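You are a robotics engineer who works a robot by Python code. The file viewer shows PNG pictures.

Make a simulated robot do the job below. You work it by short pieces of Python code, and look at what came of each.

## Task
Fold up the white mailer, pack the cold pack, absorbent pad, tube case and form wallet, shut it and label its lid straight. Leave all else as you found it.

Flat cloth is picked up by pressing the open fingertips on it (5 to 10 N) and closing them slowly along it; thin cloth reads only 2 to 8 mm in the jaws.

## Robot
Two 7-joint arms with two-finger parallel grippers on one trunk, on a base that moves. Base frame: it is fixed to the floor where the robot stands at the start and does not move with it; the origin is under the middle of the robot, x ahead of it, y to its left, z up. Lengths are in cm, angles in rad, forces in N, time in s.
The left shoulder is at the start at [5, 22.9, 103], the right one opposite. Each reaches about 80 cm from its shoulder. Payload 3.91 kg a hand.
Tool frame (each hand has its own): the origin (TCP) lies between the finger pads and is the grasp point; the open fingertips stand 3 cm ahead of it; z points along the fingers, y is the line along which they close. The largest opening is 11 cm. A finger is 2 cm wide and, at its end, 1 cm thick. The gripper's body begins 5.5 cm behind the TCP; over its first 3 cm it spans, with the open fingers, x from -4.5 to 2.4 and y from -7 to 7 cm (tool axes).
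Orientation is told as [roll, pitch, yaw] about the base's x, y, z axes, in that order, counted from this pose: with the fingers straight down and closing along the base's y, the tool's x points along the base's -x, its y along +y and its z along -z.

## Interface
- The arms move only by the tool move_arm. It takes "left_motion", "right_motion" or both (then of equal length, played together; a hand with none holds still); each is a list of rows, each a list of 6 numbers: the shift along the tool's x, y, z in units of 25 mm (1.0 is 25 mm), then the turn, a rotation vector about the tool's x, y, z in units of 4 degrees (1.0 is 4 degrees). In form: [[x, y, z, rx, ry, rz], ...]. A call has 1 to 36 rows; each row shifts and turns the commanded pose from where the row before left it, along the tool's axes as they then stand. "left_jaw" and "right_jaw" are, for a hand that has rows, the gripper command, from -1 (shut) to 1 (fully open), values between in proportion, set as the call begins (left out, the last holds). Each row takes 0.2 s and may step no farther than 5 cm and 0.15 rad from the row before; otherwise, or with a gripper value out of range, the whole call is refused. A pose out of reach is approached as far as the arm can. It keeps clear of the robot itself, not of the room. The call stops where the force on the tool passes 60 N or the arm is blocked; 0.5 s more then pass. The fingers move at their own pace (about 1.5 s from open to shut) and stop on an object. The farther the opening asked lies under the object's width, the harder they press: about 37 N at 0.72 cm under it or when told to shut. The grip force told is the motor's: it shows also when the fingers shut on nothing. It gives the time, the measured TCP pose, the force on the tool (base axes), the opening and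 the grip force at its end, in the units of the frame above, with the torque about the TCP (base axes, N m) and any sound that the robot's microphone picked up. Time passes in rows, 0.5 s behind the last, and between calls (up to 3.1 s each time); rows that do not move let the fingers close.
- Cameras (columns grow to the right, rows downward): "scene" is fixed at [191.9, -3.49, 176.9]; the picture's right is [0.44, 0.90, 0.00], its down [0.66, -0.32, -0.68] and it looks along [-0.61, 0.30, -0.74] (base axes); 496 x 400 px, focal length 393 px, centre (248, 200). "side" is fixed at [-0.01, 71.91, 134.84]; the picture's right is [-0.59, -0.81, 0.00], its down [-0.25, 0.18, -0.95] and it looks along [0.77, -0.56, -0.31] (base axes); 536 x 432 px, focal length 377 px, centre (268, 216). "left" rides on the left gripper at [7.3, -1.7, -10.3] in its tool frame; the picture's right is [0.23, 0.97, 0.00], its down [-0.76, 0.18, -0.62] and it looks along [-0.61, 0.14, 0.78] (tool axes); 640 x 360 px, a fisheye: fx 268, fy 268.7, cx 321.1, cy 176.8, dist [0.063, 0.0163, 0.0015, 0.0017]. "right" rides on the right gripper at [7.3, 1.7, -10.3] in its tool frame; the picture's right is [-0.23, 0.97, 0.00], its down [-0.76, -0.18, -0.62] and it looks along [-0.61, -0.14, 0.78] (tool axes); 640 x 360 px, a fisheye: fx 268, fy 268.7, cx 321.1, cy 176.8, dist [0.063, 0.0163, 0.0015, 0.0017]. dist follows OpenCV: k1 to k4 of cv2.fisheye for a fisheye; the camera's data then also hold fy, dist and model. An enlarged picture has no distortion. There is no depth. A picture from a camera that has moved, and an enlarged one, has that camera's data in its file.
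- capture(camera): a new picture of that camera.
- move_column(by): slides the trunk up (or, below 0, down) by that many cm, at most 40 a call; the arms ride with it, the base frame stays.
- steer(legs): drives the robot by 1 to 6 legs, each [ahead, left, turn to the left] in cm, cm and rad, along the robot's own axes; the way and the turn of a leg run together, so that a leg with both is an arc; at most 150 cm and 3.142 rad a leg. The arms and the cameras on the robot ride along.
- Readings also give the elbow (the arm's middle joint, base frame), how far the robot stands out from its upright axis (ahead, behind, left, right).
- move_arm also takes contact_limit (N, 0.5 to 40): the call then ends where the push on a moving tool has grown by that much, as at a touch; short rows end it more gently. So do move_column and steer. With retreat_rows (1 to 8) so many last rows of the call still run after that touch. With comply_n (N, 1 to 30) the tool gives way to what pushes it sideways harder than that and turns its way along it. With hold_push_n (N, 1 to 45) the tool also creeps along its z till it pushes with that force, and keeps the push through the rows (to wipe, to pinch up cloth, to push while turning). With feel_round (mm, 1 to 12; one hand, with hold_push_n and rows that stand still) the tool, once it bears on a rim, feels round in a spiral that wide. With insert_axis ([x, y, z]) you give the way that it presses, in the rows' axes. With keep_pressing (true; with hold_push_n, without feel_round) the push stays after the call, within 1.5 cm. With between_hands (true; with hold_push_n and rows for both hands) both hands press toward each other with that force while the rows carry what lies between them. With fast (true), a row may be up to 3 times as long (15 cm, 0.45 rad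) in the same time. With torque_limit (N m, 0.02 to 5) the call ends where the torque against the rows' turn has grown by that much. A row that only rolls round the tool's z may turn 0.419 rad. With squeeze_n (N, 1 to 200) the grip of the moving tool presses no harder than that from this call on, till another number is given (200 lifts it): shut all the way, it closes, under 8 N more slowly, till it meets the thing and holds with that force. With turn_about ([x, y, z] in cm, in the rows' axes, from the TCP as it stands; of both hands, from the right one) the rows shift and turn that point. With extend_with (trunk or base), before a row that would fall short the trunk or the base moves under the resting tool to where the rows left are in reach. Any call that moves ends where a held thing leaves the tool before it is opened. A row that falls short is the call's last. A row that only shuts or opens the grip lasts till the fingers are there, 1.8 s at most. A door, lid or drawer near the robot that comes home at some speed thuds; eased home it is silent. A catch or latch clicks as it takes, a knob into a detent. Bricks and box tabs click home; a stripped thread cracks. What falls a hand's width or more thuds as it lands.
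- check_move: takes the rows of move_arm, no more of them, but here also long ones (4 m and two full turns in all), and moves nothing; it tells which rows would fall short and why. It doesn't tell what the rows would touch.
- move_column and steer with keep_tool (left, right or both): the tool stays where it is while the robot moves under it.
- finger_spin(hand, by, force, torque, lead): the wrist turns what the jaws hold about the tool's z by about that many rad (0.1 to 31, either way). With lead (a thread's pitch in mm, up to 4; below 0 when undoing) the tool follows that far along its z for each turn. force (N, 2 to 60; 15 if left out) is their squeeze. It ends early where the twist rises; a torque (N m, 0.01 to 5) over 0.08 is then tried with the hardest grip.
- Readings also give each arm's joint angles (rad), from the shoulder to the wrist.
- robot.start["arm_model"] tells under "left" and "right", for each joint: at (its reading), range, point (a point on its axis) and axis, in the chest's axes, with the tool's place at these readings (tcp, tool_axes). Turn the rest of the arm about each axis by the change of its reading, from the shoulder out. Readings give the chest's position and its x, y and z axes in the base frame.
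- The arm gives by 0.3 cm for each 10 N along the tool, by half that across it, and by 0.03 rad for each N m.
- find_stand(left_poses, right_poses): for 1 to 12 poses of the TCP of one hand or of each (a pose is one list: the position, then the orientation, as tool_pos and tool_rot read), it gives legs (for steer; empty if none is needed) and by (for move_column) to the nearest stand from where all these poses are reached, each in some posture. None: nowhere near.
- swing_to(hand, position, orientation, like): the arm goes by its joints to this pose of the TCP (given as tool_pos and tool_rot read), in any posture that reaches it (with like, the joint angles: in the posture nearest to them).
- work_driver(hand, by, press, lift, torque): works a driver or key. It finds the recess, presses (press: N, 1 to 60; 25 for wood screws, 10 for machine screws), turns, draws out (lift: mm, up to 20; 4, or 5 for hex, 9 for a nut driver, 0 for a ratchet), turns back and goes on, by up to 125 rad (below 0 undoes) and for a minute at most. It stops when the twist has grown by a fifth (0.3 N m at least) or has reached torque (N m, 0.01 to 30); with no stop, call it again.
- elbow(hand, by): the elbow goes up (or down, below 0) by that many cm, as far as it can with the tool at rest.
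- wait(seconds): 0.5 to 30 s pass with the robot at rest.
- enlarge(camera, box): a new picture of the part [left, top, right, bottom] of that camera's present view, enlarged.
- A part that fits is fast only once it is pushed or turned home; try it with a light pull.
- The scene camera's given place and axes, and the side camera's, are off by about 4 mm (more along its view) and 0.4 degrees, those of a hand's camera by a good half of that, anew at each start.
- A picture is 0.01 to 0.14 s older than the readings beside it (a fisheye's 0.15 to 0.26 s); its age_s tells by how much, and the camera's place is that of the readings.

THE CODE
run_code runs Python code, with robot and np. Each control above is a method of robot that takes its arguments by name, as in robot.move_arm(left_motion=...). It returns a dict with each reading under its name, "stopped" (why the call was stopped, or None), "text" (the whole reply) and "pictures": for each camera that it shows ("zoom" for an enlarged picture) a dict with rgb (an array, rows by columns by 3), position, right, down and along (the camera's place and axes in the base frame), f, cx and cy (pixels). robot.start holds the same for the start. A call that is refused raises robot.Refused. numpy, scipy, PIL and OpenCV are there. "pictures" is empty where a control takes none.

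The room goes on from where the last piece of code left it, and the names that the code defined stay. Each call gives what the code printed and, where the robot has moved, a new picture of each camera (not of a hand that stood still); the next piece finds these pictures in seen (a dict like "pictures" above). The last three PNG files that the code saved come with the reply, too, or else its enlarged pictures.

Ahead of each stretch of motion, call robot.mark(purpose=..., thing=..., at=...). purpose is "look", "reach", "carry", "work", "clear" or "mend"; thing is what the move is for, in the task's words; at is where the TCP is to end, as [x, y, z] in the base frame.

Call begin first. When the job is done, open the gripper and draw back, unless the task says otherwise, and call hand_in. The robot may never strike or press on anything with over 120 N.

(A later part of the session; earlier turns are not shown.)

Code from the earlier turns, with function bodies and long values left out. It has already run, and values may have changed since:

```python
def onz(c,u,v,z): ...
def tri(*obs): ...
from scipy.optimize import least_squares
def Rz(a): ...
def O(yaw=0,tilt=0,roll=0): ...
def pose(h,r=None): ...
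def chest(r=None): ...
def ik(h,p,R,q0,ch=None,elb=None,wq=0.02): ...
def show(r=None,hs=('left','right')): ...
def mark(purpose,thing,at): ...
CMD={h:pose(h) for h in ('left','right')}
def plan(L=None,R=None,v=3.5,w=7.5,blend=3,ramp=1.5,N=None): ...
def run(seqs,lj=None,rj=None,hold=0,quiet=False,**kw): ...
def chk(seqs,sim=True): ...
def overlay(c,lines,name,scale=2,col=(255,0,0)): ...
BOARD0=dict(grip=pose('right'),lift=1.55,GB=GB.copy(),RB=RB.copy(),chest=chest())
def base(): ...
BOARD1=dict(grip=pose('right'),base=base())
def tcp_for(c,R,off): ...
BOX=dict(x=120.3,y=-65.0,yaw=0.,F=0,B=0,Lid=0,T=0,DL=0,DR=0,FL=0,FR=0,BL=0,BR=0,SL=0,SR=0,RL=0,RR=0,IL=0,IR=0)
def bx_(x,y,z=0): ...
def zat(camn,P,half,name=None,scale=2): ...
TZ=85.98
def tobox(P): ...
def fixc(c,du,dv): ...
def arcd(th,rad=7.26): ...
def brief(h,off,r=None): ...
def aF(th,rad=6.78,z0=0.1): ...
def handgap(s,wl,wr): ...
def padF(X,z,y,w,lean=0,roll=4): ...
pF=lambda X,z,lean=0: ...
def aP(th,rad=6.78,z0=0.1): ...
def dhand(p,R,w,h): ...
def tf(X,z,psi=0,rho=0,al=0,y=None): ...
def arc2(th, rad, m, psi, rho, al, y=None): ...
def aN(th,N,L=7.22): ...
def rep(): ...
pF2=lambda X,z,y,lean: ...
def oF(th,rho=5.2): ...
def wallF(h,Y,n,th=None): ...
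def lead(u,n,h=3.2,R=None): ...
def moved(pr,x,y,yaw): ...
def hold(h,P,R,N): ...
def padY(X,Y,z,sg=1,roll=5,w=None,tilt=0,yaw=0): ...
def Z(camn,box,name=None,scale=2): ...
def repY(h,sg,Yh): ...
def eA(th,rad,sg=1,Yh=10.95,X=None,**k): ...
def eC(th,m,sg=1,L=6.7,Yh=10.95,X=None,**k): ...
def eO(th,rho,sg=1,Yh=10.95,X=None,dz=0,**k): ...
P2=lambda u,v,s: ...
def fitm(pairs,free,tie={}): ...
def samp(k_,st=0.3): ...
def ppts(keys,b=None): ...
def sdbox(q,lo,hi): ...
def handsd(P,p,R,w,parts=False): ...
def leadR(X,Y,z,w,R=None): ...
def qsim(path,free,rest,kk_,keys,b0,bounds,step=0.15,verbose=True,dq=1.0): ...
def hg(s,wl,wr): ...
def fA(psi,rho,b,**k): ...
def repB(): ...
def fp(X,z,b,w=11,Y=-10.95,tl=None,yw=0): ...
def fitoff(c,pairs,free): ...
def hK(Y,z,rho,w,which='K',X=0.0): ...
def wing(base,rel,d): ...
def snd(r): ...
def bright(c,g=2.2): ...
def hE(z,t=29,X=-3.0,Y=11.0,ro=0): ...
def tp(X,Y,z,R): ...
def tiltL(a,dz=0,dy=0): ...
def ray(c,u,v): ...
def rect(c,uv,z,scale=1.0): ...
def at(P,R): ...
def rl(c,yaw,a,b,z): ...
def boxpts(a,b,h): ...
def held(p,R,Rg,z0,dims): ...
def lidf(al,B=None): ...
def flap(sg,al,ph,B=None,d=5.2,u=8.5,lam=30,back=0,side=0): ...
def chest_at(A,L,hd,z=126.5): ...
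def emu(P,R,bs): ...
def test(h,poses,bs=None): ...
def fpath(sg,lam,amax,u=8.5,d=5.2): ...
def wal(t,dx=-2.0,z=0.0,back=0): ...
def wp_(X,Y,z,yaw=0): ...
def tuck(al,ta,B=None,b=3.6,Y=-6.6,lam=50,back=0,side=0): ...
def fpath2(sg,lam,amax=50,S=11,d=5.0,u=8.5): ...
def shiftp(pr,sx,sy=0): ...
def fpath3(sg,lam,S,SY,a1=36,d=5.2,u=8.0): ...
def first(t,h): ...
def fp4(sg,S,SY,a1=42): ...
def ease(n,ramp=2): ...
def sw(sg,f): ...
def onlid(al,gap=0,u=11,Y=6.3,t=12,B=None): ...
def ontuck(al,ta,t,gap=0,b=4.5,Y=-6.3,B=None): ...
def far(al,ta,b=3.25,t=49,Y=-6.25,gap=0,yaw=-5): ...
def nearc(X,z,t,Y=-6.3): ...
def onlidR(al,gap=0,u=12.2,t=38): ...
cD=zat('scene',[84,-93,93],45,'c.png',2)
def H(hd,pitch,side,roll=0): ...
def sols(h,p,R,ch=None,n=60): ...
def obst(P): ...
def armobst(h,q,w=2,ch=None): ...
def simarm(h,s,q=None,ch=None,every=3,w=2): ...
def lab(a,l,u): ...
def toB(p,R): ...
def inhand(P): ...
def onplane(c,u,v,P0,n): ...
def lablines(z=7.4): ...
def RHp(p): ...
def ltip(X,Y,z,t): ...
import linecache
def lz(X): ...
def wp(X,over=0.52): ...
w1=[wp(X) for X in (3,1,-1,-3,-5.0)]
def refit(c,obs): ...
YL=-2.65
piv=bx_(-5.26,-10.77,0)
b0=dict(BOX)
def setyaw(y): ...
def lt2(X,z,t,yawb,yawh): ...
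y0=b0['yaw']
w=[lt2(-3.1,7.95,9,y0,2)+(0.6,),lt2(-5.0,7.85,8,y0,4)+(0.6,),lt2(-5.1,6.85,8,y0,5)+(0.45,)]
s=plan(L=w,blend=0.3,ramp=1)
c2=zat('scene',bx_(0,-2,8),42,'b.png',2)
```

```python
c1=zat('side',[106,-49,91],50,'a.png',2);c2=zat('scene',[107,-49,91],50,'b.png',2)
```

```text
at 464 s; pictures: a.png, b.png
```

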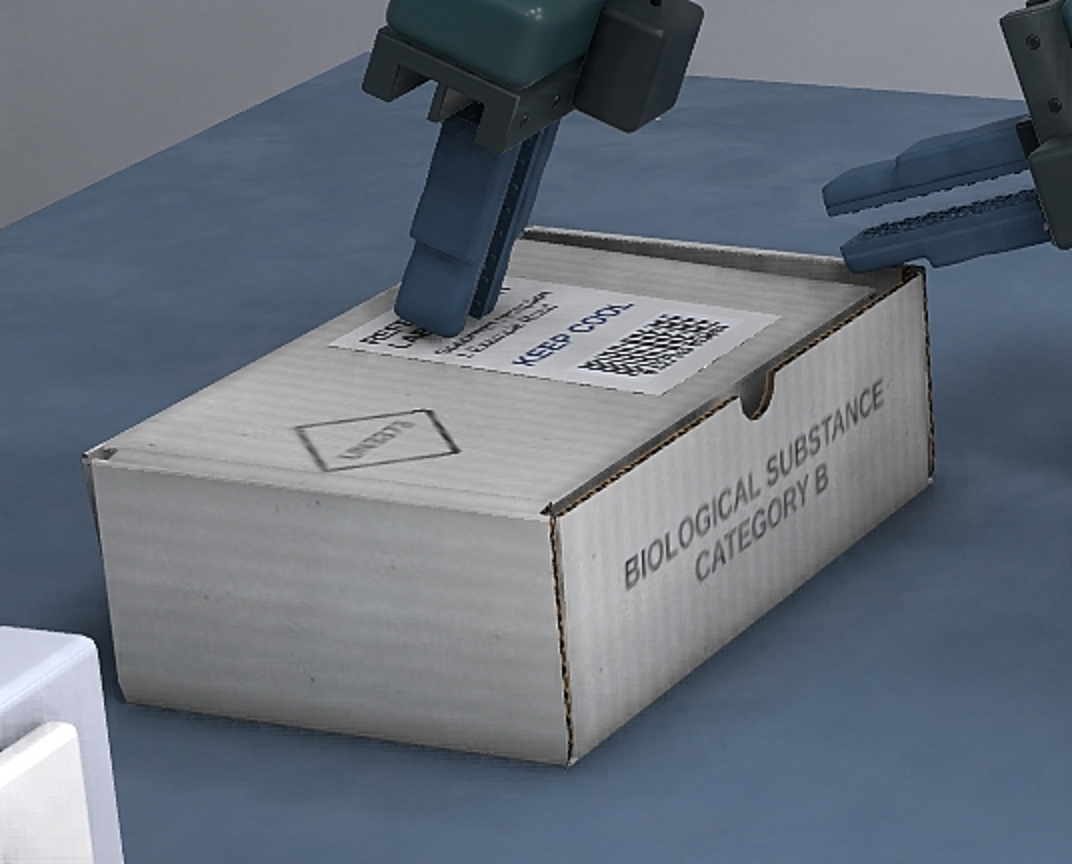

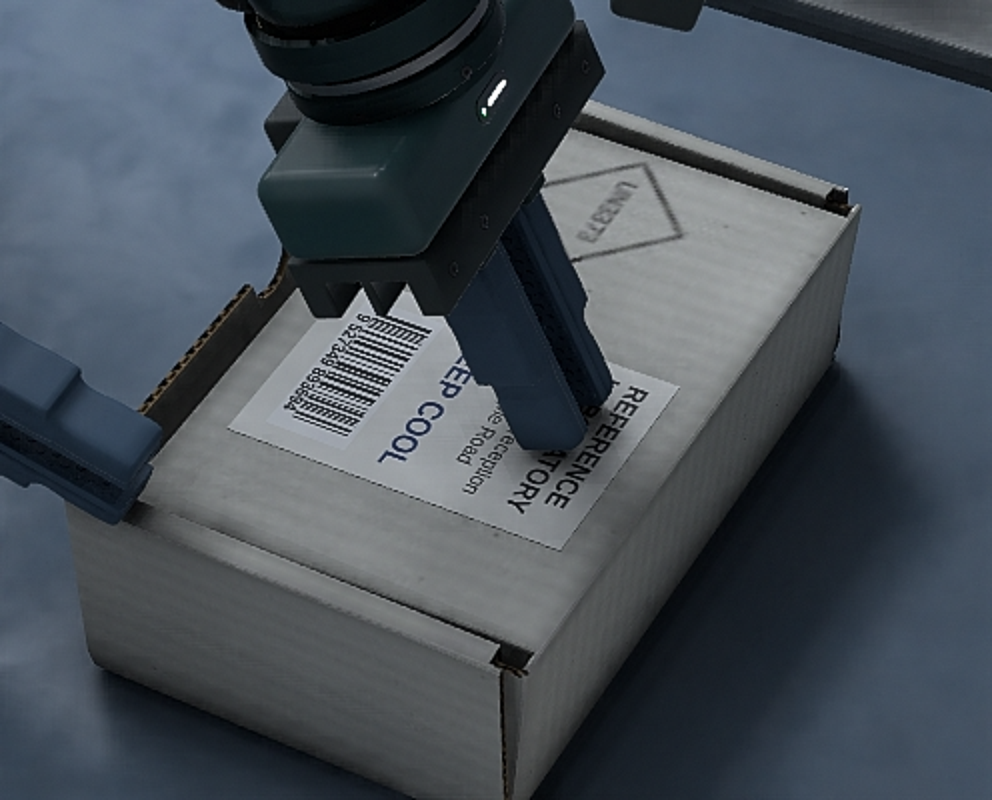

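```python
refit(c2,dict(BL=(848,187),BR=(499,668)))
print(tobox(onz(c1,553,517,TZ+7.3)),tobox(onz(c1,924,268,TZ+7.3)),'lid BL,BR',tobox(onz(c2,850,217,TZ+7.5)),tobox(onz(c2,535,655,TZ+7.5)))
brief('left',[-0.85,0,2.9]);brief('right',[0,1.4,2.9])
d=Rz(BOX['yaw'])@[-1,0,0];p,R=CMD['left']
w=[(p+0.45*d+[0,0,-0.45],R),(p+1.45*d+[0,0,-0.6],R)]
mark('mend','white mailer lid',w[-1][0])
r=run(plan(L=w,v=0.3,blend=0.2,ramp=0.5),hold=1,quiet=True)
c1=zat('side',[106,-49,91],50,'a.png',2);c2=zat('scene',[107,-49,91],50,'b.png',2)
brief('left',[-0.85,0,2.9]);brief('right',[0,1.4,2.9]);print(snd(r))
```

```text
[105.99 -48.57  -2.74] [-0.   -0.07  0.    0.07]
[-7.59 11.57  7.3 ] [ -7.63 -11.01   7.3 ] lid BL,BR [ 7.85 10.23  7.5 ] [  7.85 -10.39   7.5 ]
left at [ 3.43 -1.92  7.67] cmd [ 3.54 -1.92  7.26] F [-5.57 -0.99  8.3 ] M [-0.12  0.11 -0.04] w 1.0  []
right at [ -5.53 -10.94   7.74] cmd [ -5.56 -10.92   7.  ] F [3.47 0.67 9.7 ] M [ 0.09 -0.37  0.02] w 0.84  []
left at [ 2.76 -1.87  7.52] cmd [ 2.09 -1.92  6.66] F [ 7.19 -0.7  16.5 ] M [ 0.01 -0.26 -0.04] w 0.96  []
right at [ -5.53 -10.95   7.73] cmd [ -5.56 -10.92   7.  ] F [ 2.33  1.64 10.6 ] M [ 0.08 -0.33  0.02] w 0.83  []
[]
at 466 s; pictures: scene, left, side, a.png, b.png
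```

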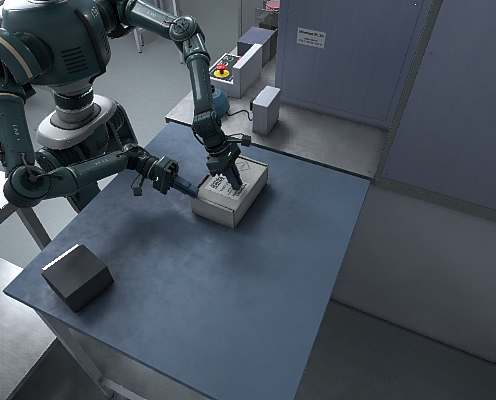

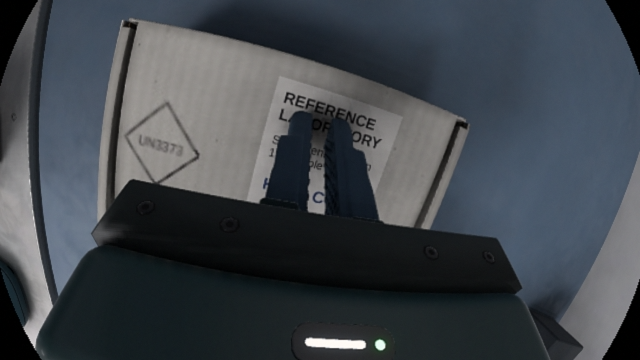

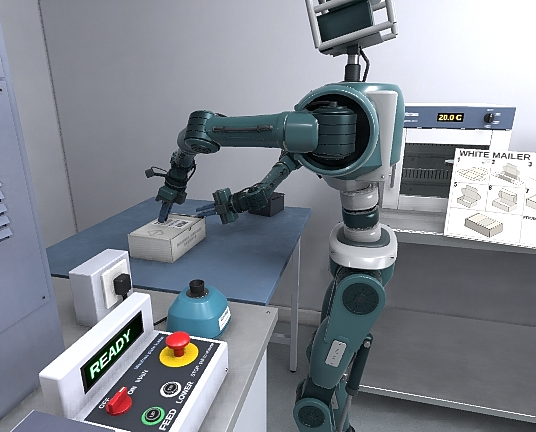

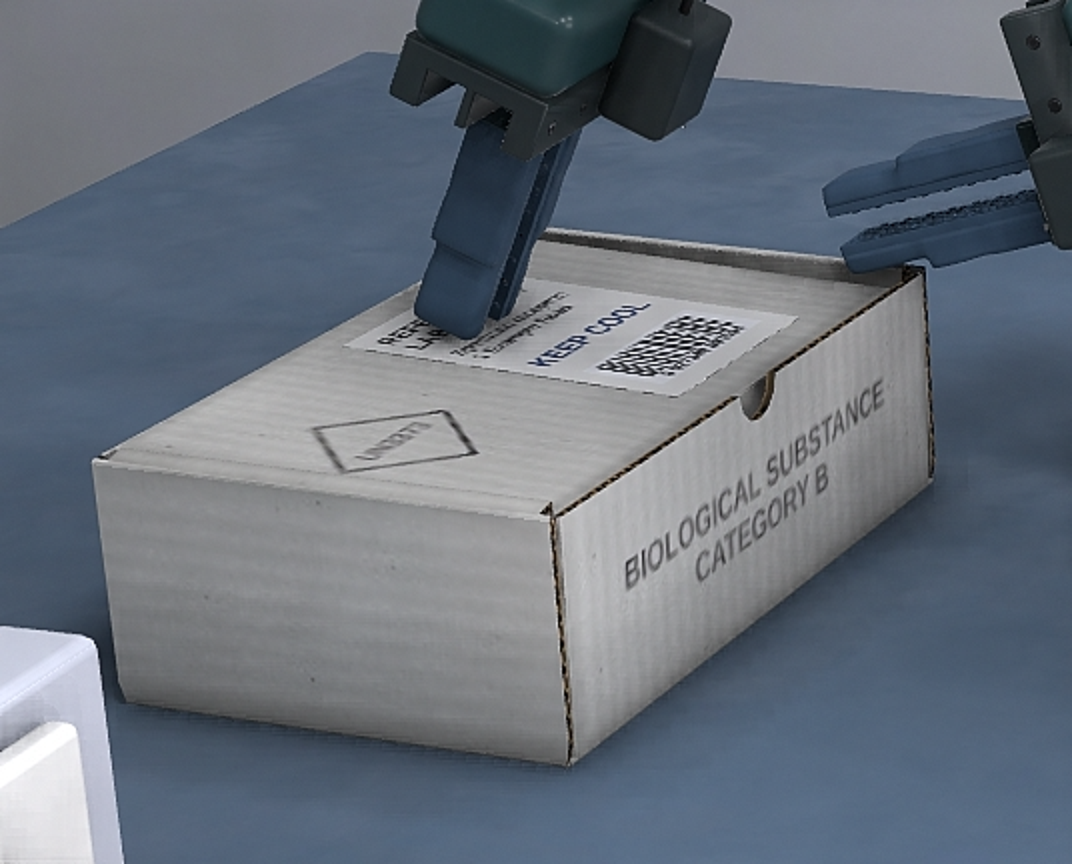

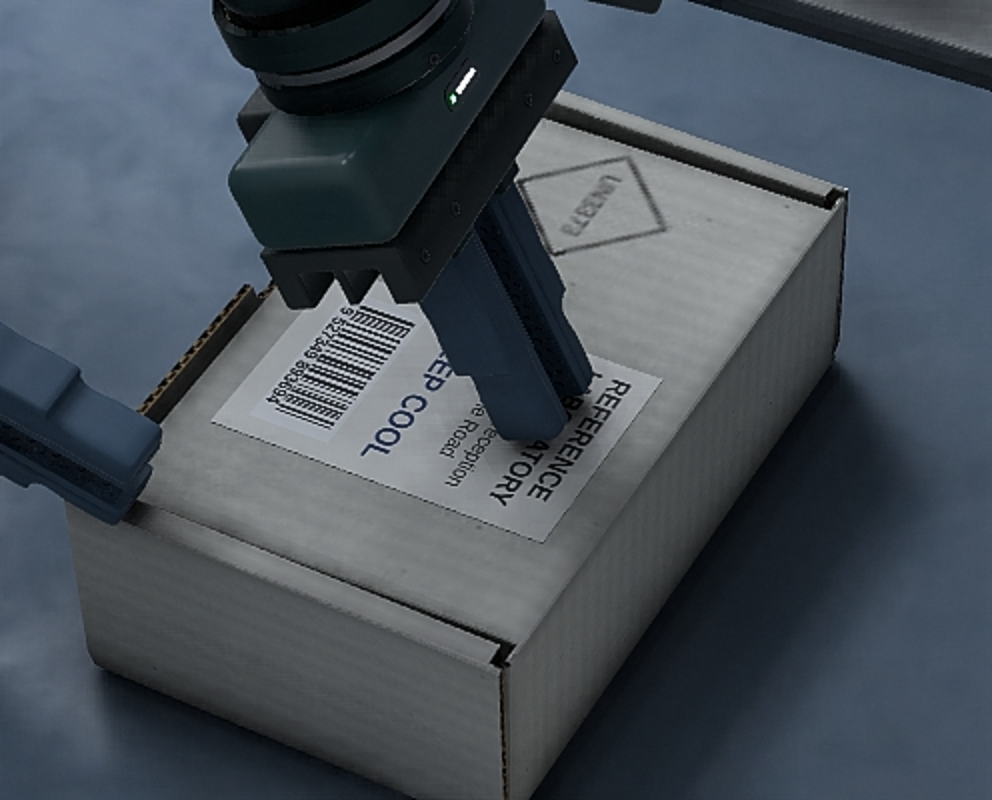

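```python
print('lid BL,BR',tobox(onz(c2,832,209,TZ+7.5)),tobox(onz(c2,514,646,TZ+7.5)))
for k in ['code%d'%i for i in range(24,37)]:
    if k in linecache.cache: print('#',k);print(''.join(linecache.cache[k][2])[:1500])
```

```text
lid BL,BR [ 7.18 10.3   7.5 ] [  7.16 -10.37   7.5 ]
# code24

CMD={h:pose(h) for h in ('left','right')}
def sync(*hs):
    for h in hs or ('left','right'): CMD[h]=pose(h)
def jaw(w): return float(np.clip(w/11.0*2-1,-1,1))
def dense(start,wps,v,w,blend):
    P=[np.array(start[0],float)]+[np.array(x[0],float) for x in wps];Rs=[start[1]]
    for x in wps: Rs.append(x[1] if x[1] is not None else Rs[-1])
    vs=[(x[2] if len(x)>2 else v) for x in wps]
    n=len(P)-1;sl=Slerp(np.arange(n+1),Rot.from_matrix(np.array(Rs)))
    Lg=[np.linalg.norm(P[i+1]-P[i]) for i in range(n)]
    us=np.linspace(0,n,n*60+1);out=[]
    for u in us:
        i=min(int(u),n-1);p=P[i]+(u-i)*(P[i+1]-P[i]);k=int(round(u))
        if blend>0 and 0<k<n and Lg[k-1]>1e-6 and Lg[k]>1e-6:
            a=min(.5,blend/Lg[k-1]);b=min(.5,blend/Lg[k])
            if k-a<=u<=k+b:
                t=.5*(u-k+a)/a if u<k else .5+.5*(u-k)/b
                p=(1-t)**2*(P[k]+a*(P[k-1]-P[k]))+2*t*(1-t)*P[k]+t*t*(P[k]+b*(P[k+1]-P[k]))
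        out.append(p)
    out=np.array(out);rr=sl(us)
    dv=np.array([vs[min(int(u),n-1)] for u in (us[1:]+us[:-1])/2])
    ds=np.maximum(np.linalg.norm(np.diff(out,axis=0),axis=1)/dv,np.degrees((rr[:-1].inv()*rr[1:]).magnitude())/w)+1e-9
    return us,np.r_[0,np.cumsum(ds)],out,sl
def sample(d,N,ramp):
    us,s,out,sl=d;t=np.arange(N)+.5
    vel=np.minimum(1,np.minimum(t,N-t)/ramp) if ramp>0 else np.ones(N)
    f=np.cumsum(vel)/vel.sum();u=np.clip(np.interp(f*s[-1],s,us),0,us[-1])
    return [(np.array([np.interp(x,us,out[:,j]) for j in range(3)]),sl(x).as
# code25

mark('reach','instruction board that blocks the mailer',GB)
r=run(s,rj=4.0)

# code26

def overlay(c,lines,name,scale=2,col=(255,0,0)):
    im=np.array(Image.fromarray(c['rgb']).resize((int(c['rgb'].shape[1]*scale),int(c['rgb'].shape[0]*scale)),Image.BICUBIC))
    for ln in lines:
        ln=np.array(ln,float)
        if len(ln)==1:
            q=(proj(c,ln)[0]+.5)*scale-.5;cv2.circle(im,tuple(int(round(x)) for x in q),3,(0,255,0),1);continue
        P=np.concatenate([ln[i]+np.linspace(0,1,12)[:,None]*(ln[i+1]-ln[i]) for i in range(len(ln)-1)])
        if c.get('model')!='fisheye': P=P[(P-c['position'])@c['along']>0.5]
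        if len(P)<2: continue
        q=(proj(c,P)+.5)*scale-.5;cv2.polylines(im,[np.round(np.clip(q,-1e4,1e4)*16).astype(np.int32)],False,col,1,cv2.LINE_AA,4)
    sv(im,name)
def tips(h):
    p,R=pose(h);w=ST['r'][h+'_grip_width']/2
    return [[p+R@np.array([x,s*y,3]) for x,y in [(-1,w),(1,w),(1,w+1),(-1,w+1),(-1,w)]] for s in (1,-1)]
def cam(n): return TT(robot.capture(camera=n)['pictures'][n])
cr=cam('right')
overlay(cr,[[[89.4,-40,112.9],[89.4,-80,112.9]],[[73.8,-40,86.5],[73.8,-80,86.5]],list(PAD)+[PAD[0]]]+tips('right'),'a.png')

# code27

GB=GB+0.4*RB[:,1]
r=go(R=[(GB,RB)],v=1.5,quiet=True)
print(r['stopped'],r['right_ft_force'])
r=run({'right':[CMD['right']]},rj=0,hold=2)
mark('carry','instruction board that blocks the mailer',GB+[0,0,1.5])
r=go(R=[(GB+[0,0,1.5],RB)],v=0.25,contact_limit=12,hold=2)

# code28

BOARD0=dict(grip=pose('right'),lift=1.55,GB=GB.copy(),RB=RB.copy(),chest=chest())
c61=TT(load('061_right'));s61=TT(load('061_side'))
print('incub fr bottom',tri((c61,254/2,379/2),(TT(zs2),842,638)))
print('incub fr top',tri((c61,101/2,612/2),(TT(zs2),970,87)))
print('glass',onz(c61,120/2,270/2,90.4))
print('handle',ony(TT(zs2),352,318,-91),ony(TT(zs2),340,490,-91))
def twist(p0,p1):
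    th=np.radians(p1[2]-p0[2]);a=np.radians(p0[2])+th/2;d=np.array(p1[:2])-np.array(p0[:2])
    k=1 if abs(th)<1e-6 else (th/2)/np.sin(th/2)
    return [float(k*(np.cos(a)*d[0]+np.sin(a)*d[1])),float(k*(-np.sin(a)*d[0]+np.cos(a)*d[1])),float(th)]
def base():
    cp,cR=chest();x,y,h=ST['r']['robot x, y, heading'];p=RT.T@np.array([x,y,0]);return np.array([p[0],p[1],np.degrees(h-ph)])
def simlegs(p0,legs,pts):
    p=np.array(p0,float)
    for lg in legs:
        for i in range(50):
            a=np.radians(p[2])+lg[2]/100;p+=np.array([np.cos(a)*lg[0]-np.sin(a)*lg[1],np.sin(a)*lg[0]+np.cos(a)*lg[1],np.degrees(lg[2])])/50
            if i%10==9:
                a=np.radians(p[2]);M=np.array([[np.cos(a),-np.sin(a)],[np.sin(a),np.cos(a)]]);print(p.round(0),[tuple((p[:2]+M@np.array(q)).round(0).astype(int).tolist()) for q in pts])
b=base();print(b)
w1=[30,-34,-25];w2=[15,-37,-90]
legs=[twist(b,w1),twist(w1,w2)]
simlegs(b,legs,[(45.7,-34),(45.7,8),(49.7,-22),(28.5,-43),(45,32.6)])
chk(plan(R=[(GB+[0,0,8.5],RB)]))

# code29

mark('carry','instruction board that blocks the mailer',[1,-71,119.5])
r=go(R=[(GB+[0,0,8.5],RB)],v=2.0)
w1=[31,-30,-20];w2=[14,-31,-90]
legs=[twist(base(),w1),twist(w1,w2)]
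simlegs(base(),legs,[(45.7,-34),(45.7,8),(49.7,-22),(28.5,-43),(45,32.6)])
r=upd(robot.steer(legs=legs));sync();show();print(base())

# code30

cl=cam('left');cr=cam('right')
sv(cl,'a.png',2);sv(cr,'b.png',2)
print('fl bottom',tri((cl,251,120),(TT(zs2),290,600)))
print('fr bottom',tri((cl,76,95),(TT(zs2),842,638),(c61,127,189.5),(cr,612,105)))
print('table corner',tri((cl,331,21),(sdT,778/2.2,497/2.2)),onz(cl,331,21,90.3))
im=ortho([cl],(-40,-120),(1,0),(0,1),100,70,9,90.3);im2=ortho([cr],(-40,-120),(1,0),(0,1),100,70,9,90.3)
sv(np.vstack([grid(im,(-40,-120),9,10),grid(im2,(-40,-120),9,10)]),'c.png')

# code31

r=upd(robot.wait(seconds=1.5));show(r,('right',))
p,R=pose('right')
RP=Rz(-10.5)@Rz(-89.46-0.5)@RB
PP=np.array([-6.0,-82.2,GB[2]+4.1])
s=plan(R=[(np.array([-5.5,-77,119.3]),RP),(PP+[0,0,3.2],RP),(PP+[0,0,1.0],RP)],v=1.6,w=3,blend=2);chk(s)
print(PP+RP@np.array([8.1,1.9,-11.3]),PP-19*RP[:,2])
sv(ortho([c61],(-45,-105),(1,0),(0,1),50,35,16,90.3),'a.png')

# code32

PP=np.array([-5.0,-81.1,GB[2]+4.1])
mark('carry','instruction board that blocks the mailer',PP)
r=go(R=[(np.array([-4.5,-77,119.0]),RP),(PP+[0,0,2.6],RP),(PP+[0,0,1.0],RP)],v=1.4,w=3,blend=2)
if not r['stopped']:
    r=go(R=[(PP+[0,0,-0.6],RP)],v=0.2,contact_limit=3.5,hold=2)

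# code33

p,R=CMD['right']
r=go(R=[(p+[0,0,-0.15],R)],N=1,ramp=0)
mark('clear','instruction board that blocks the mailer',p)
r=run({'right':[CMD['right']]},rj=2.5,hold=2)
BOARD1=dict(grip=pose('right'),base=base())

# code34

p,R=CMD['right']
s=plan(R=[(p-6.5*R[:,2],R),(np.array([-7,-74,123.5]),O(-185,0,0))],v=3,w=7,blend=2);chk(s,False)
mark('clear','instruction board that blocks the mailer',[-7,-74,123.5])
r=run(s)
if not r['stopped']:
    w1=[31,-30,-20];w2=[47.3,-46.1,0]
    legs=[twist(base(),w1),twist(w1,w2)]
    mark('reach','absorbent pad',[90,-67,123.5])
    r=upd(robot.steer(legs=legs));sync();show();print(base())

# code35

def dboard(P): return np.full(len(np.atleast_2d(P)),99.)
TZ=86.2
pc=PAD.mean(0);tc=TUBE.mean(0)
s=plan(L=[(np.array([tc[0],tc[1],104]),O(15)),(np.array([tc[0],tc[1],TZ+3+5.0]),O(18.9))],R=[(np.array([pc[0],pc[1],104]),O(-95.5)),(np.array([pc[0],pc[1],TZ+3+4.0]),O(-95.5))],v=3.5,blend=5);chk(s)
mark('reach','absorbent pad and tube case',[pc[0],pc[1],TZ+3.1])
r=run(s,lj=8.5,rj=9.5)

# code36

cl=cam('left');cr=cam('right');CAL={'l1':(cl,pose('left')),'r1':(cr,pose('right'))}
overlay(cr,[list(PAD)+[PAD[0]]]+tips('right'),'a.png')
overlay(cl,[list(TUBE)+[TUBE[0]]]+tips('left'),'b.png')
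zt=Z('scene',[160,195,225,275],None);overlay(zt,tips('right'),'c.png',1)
at 466 s; pictures: none, as the robot has not moved
```

```python
p,R=CMD['left']
w=[(p+0.5*d+[0,0,-0.15],R)]
mark('mend','white mailer lid',w[-1][0])
r=run(plan(L=w,v=0.25,ramp=0),hold=1,quiet=True)
c1=zat('side',[106,-49,91],50,'a.png',2);c2=zat('scene',[107,-49,91],50,'b.png',2)
brief('left',[-0.85,0,2.9]);brief('right',[0,1.4,2.9]);print(snd(r))
```

```text
left at [ 2.35 -1.89  7.54] cmd [ 1.59 -1.92  6.51] F [ 9.08 -2.34 19.6 ] M [-0.02 -0.32 -0.05] w 0.96  []
right at [ -5.54 -10.94   7.73] cmd [ -5.56 -10.92   7.  ] F [ 1.58  2.31 11.3 ] M [ 0.07 -0.3   0.04] w 0.84  []
[]
at 467 s; pictures: scene, side, a.png, b.png
```

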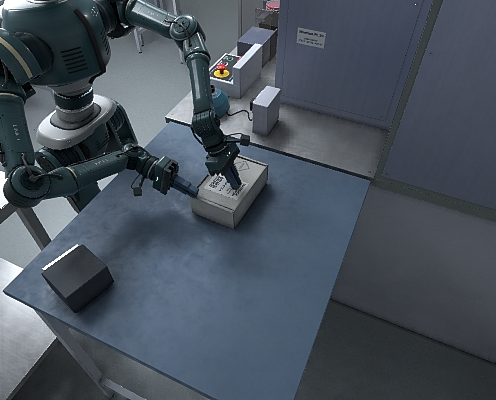

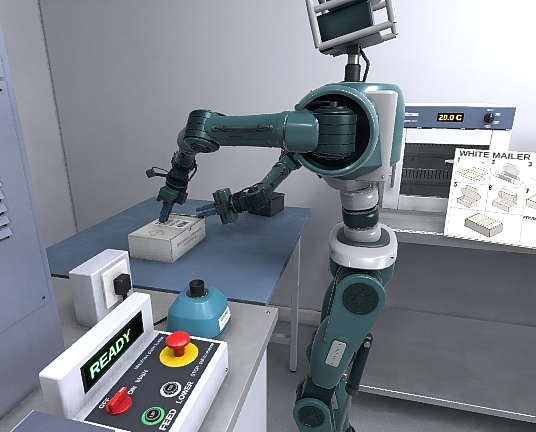

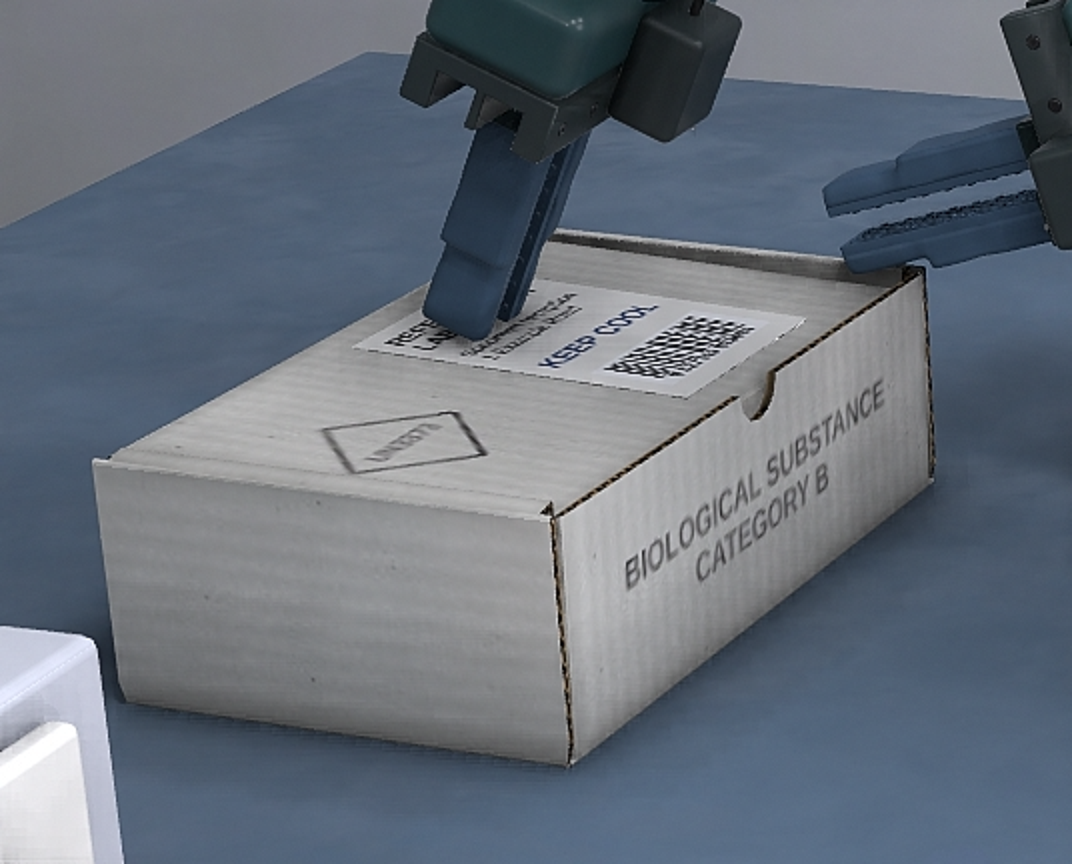

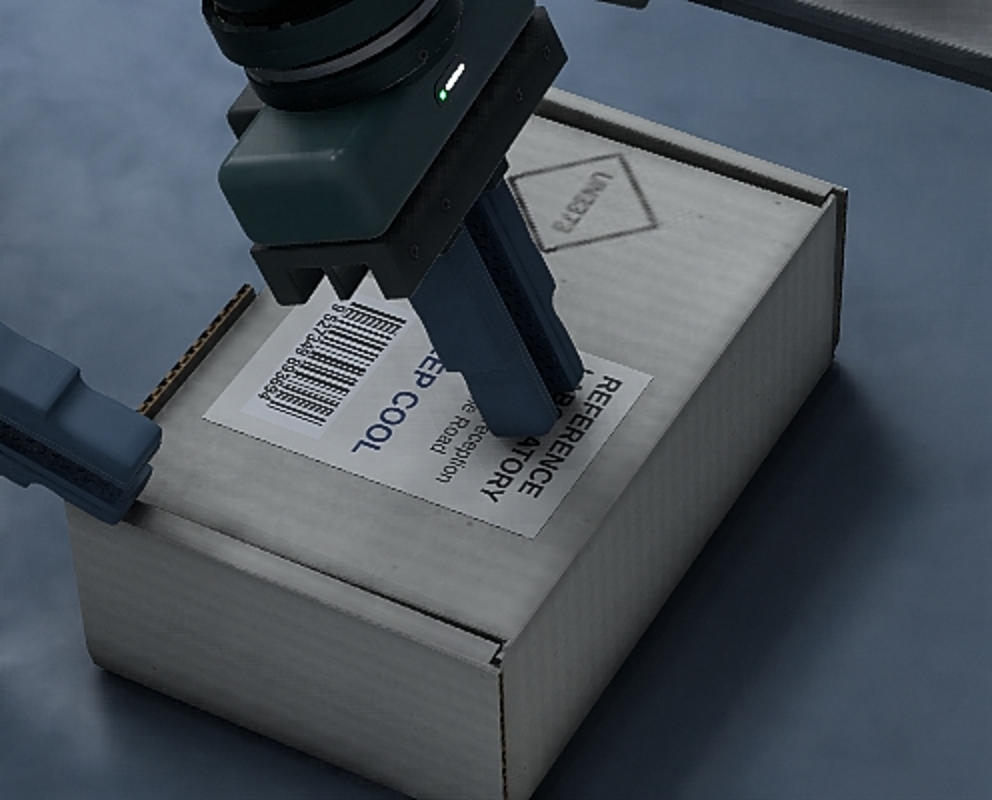

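```python
show()
GP,RPk=BOARD1['grip'];bs1=BOARD1['base'];ch1=chest_at(bs1[0],bs1[1]+0.2,bs1[2],126.9);ch0=chest()
FLIP=np.diag([-1,-1,1.])
for name,F in (('same',np.eye(3)),('flipped',FLIP)):
    for where,(p,R,ch) in (('parked',(GP,RPk@F,ch1)),('home',(BOARD0['GB'],BOARD0['RB']@F,ch0))):
        S=sols('right',p,R,ch,n=40);S.sort(key=lambda s:(s[0][5]>0,s[1][3][2]));print(name,where)
        last=None
        for q,pts,m in S:
            if m>0.1 and (last is None or np.abs(q-last).max()>0.35):
                last=q;print('  q',q,'elb(robot)',(ch[1].T@(pts[3]-ch[0])).round(0),'sw %.0f'%np.linalg.norm(pts[5]-pts[1]),'m %.2f'%m)
```

```text
t 466.9 stopped: None chest [ 47.72 -45.91 126.9 ] hd 0.2
  left tcp [107.85 -50.57  96.52] tip [109.07 -50.52  93.78] ytr [-176.95  -23.84    0.46] F [ 8.96 -2.77 19.6 ] M [-0.03 -0.32 -0.05] w 0.96 0.0
     q [ 1.56 -0.14 -2.12  0.9  -1.64  0.96  1.23] elb [ 83.09 -29.07 125.71] clr [93.5 94.2 94.5 95.5]
  right tcp [ 97.58 -59.26  95.9 ] tip [100.44 -59.23  95.02] ytr [ 90.73   0.   -72.88] F [ 1.69  2.24 11.3 ] M [ 0.05 -0.3   0.04] w 0.84 0.0
     q [ 0.9   0.69 -1.68  1.93 -0.46 -1.29  0.22] elb [ 72.44 -86.96 111.13] clr [93.5 94.2 94.5 95.5]
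same parked
  q [ 1.58  0.69 -1.48  1.18  2.22 -1.73  2.46] elb(robot) [ 30. -41.   0.] sw 53 m 0.28
  q [ 1.84  0.66 -1.97  1.18  2.53 -1.58  2.31] elb(robot) [ 30. -40.   6.] sw 53 m 0.34
  q [ 1.35  0.64 -1.07  1.18 -1.17  1.89 -0.58] elb(robot) [ 31. -40.  -5.] sw 53 m 0.11
  q [ 1.62  0.69 -1.56  1.18 -0.87  1.71 -0.7 ] elb(robot) [ 30. -41.   1.] sw 53 m 0.30
  q [ 1.85  0.66 -1.99  1.18 -0.6   1.58 -0.84] elb(robot) [ 30. -40.   6.] sw 53 m 0.43
same home
  q [ 1.1   0.68 -0.93  1.63  1.93 -1.87  2.69] elb(robot) [ 28. -41. -10.] sw 45 m 0.14
  q [ 1.88  0.74 -2.05  1.63  2.49 -1.38  2.34] elb(robot) [ 28. -42.   6.] sw 45 m 0.37
  q [ 1.29  0.76 -1.22  1.63 -1.07  1.71 -0.52] elb(robot) [ 28. -43.  -6.] sw 45 m 0.29
  q [ 1.58  0.79 -1.63  1.63 -0.88  1.53 -0.64] elb(robot) [ 28. -44.   0.] sw 45 m 0.47
flipped parked
  q [ 1.45  0.67 -1.26  1.18  2.09 -1.82 -0.62] elb(robot) [ 30. -41.  -2.] sw 53 m 0.19
  q [ 1.43  0.67 -1.22  1.18 -1.07  1.83  2.53] elb(robot) [ 30. -41.  -3.] sw 53 m 0.18
  q [ 1.88  0.64 -2.05  1.18 -0.56  1.56  2.28] elb(robot) [ 30. -40.   7.] sw 53 m 0.45
  q [ 2.07 -0.27  2.46  1.18  1.05  1.81  1.34] elb(robot) [ 32. -16.  13.] sw 53 m 0.11
flipped home
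  q [ 1.09  0.68 -0.91  1.63  1.92 -1.88 -0.45] elb(robot) [ 28. -41. -11.] sw 45 m 0.13
  q [ 1.48  0.79 -1.49  1.63  2.19 -1.59 -0.6 ] elb(robot) [ 28. -44.  -2.] sw 45 m 0.42
  q [ 1.26  0.75 -1.17  1.63 -1.09  1.73  2.63] elb(robot) [ 28. -43.  -6.] sw 45 m 0.27
  q [ 1.75  0.77 -1.86  1.63 -0.76  1.44  2.41] elb(robot) [ 28. -43.   4.] sw 45 m 0.56
at 467 s; pictures: none, as the robot has not moved
```

```python
b_now=base();print(b_now)
def rel(P,R,bfrom,bto):
    Q=Rz(bto[2]-bfrom[2]);return np.r_[bto[:2],0]+Q@(np.array(P)-np.r_[bfrom[:2],0]),Q@R
trav=rel(np.array([-7,-75,123.0]),RPk,bs1,b_now);print(trav[0])
qt,e,pts=ik('right',*trav,np.array([1.9,0.7,-2.0,1.5,-0.6,1.6,-0.8]));print(qt,e,pts[3],pts[5])
pl,Rl=pose('left');pr,Rr=pose('right')
restL=(np.array([91,-19,115.]),O(180,-30));liftR=(np.array([97,-66,110.]),H(4,22,-1))
s=plan(L=[(pl+[0,0,0.5],CMD['left'][1],0.6),(pl+[-1,1.5,6],Rl,2.0),restL+(3.6,)],R=[(pr+[0,0,0.6],CMD['right'][1],0.25),(pr+[-1,-1,4],Rr,1.2),liftR+(1.5,)],blend=2.0)
print(hg(s,8,4));chk(s,False);qL=simarm('left',s['left'],every=99);ql=simarm('right',s['right'],every=99)
for u in np.linspace(0,1,9):
    p,R,pts,a,b=armobst('right',ql+u*(qt-ql),4);print('    tcp',p.round(0),'z',R[:,2].round(1),'elb',pts[3].round(0),a.round(0),b.round(0),'toL %.0f'%handsd(dhand(p,R,4,'right'),*restL,8).min())
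```

```text
[ 47.85 -45.73   0.38]
[ 92.03 -66.87 123.  ]
[ 2.06  0.84 -1.97  1.45 -0.57  1.64 -0.68] 0.0004030192386693111 [ 72.72 -90.57 136.61] [ 99.24 -76.45 137.74]
[ 3.7  4.   4.3  4.6  5.6  6.3  6.9  8.2 10.3 12.3 14.6 17.  19.9 23.  26.2 29.5 32.8 36.3 37.4]
19 rows: every row is in reach
   18 tcp [ 91. -19. 115.] q [ 2.4  1.1 -2.3  2.3 -1.8  1.1  1.1] e 0.0 elb [ 63.   5. 136.] [33. 56. 62. 84. 69. 32.] [26. 68. 77. 88. 66. 25.]
   18 tcp [ 97. -66. 110.] q [ 1.2  1.1 -1.5  2.3  0.  -1.2 -0.1] e 0.0 elb [ 68. -95. 121.] [23. 30. 17. 12. 20. 19.] [21. 36. 41. 36. 21. 14.]
    tcp [ 97. -66. 110.] z [ 0.9  0.1 -0.4] elb [ 68. -95. 121.] [23. 30. 17. 12. 20. 19.] [20. 36. 41. 36. 21. 13.] toL 37
    tcp [100. -61. 113.] z [ 0.9  0.3 -0.2] elb [ 70. -94. 122.] [25. 31. 18. 13. 21. 19.] [23. 39. 45. 38. 24. 16.] toL 34
    tcp [101. -57. 116.] z [ 0.8  0.6 -0.2] elb [ 71. -94. 124.] [27. 31. 18. 13. 22. 20.] [25. 42. 47. 39. 26. 18.] toL 32
    tcp [101. -55. 118.] z [ 0.6  0.8 -0.1] elb [ 72. -93. 126.] [29. 31. 18. 14. 24. 22.] [27. 46. 49. 38. 27. 19.] toL 28
    tcp [ 99. -53. 120.] z [ 0.4  0.9 -0.2] elb [ 72. -93. 128.] [31. 31. 18. 14. 26. 24.] [29. 50. 51. 37. 29. 21.] toL 26
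    tcp [ 98. -54. 120.] z [ 0.2  0.9 -0.3] elb [ 73. -92. 130.] [33. 31. 19. 15. 29. 25.] [30. 54. 53. 36. 32. 23.] toL 26
    tcp [ 96. -57. 120.] z [-0.   0.9 -0.5] elb [ 73. -92. 132.] [35. 31. 19. 15. 32. 27.] [30. 55. 56. 34. 35. 23.] toL 28
    tcp [ 94. -61. 121.] z [-0.2  0.7 -0.7] elb [ 73. -91. 134.] [37. 31. 19. 16. 34. 30.] [31. 54. 56. 32. 35. 23.] toL 33
    tcp [ 92. -67. 123.] z [-0.4  0.5 -0.8] elb [ 73. -91. 137.] [37. 31. 19. 16. 36. 35.] [33. 52. 54. 31. 34. 26.] toL 39
at 467 s; pictures: scene, side
```

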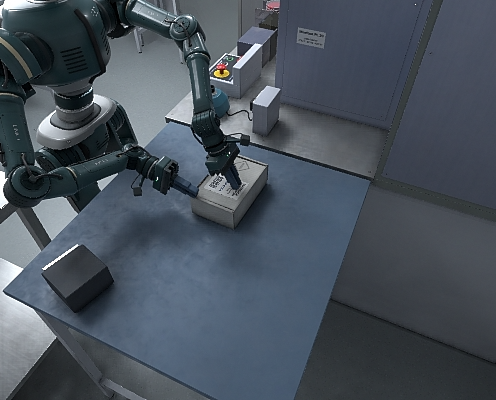

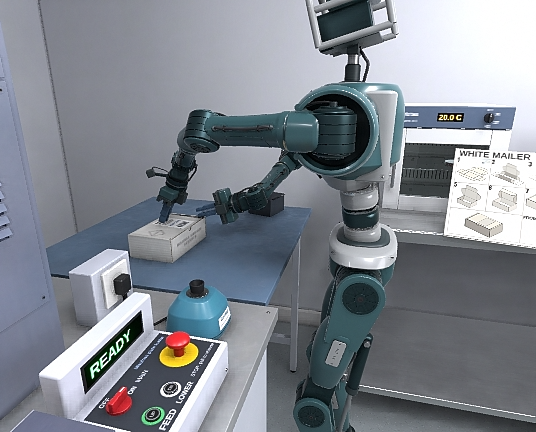

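```python
restL=(np.array([92.5,-24,113.]),O(180,-32));liftR=(np.array([96,-68,108.]),H(2,22,-1))
s=plan(L=[(pl+[0,0,0.5],CMD['left'][1],0.6),(pl+[-1,1.5,6],Rl,2.2),restL+(4.0,)],R=[(pr+[0,0,0.6],CMD['right'][1],0.28),(pr+[-0.6,-1,4],Rr,1.2),liftR+(1.6,)],blend=2.0)
print(hg(s,1,1));chk(s,False)
mark('clear','white mailer',restL[0])
r=run(s);print(snd(r))
c1=zat('side',[106,-49,91],50,'a.png',2);c2=zat('scene',[107,-49,91],50,'b.png',2)
```

```text
[ 5.   5.2  5.5  5.7  6.6  8.   8.8  9.1 10.2 12.6 15.1 18.2 21.7 25.4 29.1 33.  34.2]
17 rows: every row is in reach
t 470.9 stopped: None chest [ 47.88 -45.93 126.83] hd 0.2
  left tcp [ 92.32 -24.15 112.57] tip [ 93.92 -24.15 110.03] ytr [-179.7   -32.14    0.06] F [-0.18  0.41 -0.4 ] M [-0.01 -0.01 -0.02] w 0.96 0.2
     q [ 2.16  0.98 -2.17  2.27 -1.95  1.13  1.37] elb [ 68.89   1.8  136.33] clr [93.5 94.2 94.5 95.5]
  right tcp [ 96.03 -68.05 108.16] tip [ 98.8  -67.96 107.02] ytr [ 92.05  -0.17 -67.67] F [-0.32  0.39  0.  ] M [-0.    0.01  0.01] w 1.0 0.0
     q [ 1.15  1.12 -1.57  2.32 -0.04 -1.17 -0.  ] elb [ 66.93 -95.83 120.53] clr [93.5 94.2 94.5 95.5]
[]
at 471 s; pictures: scene, right, left, side, a.png, b.png
```

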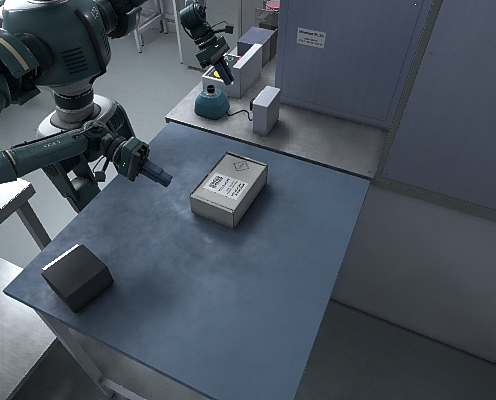

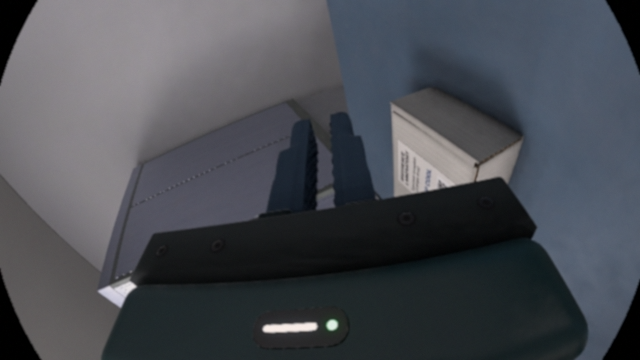

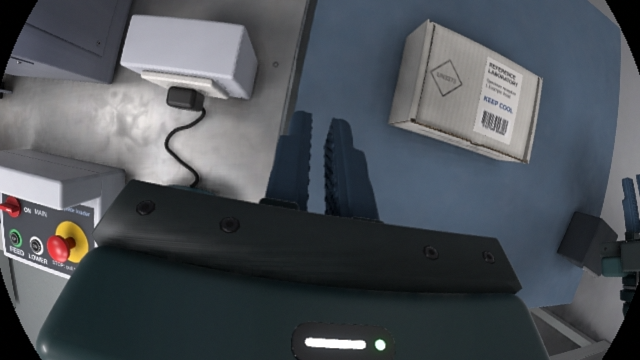

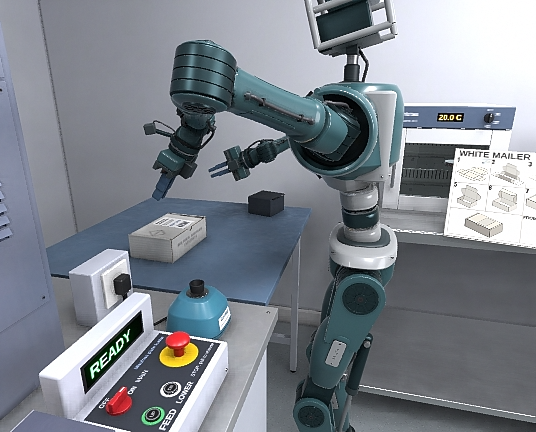

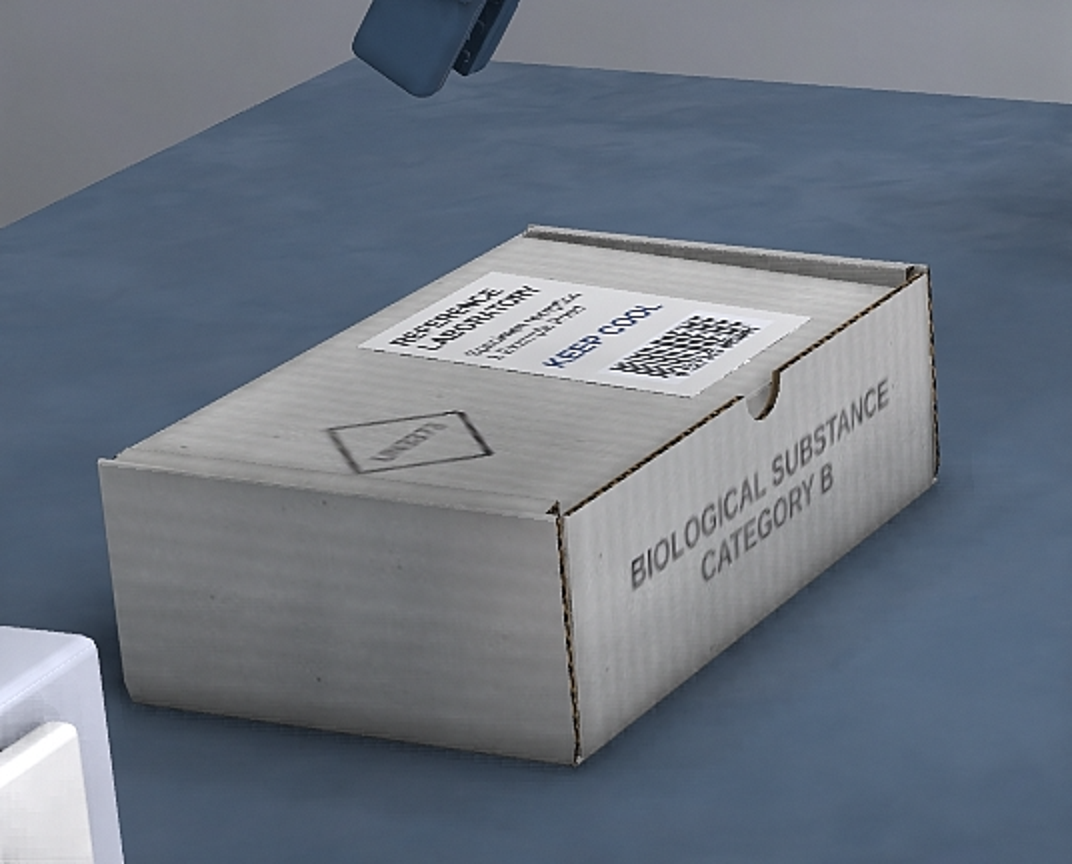

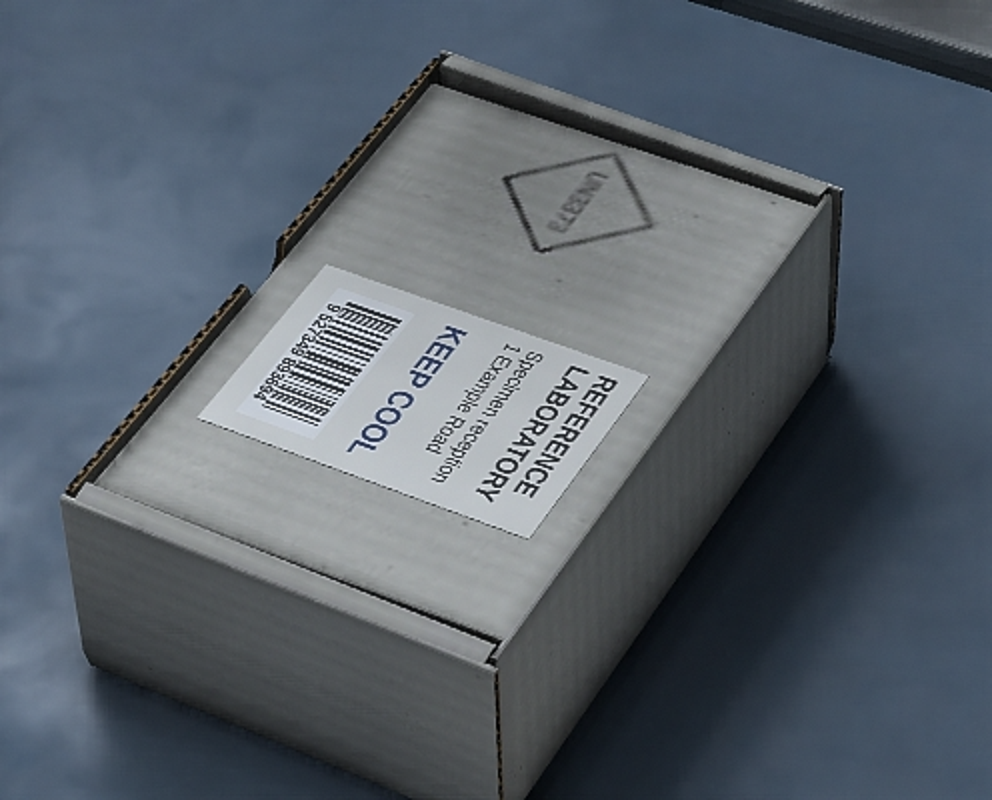

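```python
refit(c2,dict(FL=(446,50),BL=(843,187),BR=(495,667),FR=(61,497)))
LC=[]
for u,v in ((327,264),(650,374),(530,538),(198,417)):
    X=tobox(onz(c2,u,v,TZ+7.3))[0];LC.append(tobox(onz(c2,u,v,TZ+7.32+0.034*X)))
LC=np.array(LC);print(LC)
print('angles',np.degrees(np.arctan2(*(LC[1]-LC[0])[1::-1])),np.degrees(np.arctan2(*(LC[2]-LC[3])[1::-1])),np.degrees(np.arctan2(*(LC[0]-LC[3])[1::-1]))-90,np.degrees(np.arctan2(*(LC[1]-LC[2])[1::-1]))-90)
for a,b in (((327,264),(699,396)),((650,374),(358,348)),((530,538),(490,271)),((198,417),(811,317))): print(tobox(tri((c2,*a),(c1,*b))[0]))
print('lid',tobox(tri((c2,500,645),(c1,528,239))[0]),tobox(onz(c2,433,85,TZ+7.05)))
zat('side',bx_(0,-2,7.3),22,'a.png',2)
cl=zat('left',bx_(0,-2,7.3),70,'b.png',1)
cc=zat('scene',[84,-93,93],45,'c.png',2);print(np.abs(cc['rgb'][640:,400:].astype(int)-cD['rgb'][640:,400:]).mean())
```

```text
[105.88 -48.66  -2.63] [-0.05 -0.02  0.01 -0.07  0.03  0.    0.01  0.08]
[[-5.75  1.17  7.13]
 [ 5.63  1.18  7.51]
 [ 5.65 -6.43  7.51]
 [-5.76 -6.4   7.13]]
angles 0.06859514511431818 -0.1559514896489817 -0.11162848871293818 0.18322879382471058
[-5.96  1.24  6.97]
[5.53 1.33 7.33]
[ 5.61 -6.31  7.37]
[-5.86 -6.28  6.98]
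lid [  6.68 -10.2    7.14] [-7.08 10.19  7.05]
5.383357967342342
at 471 s; pictures: a.png, b.png, c.png
```

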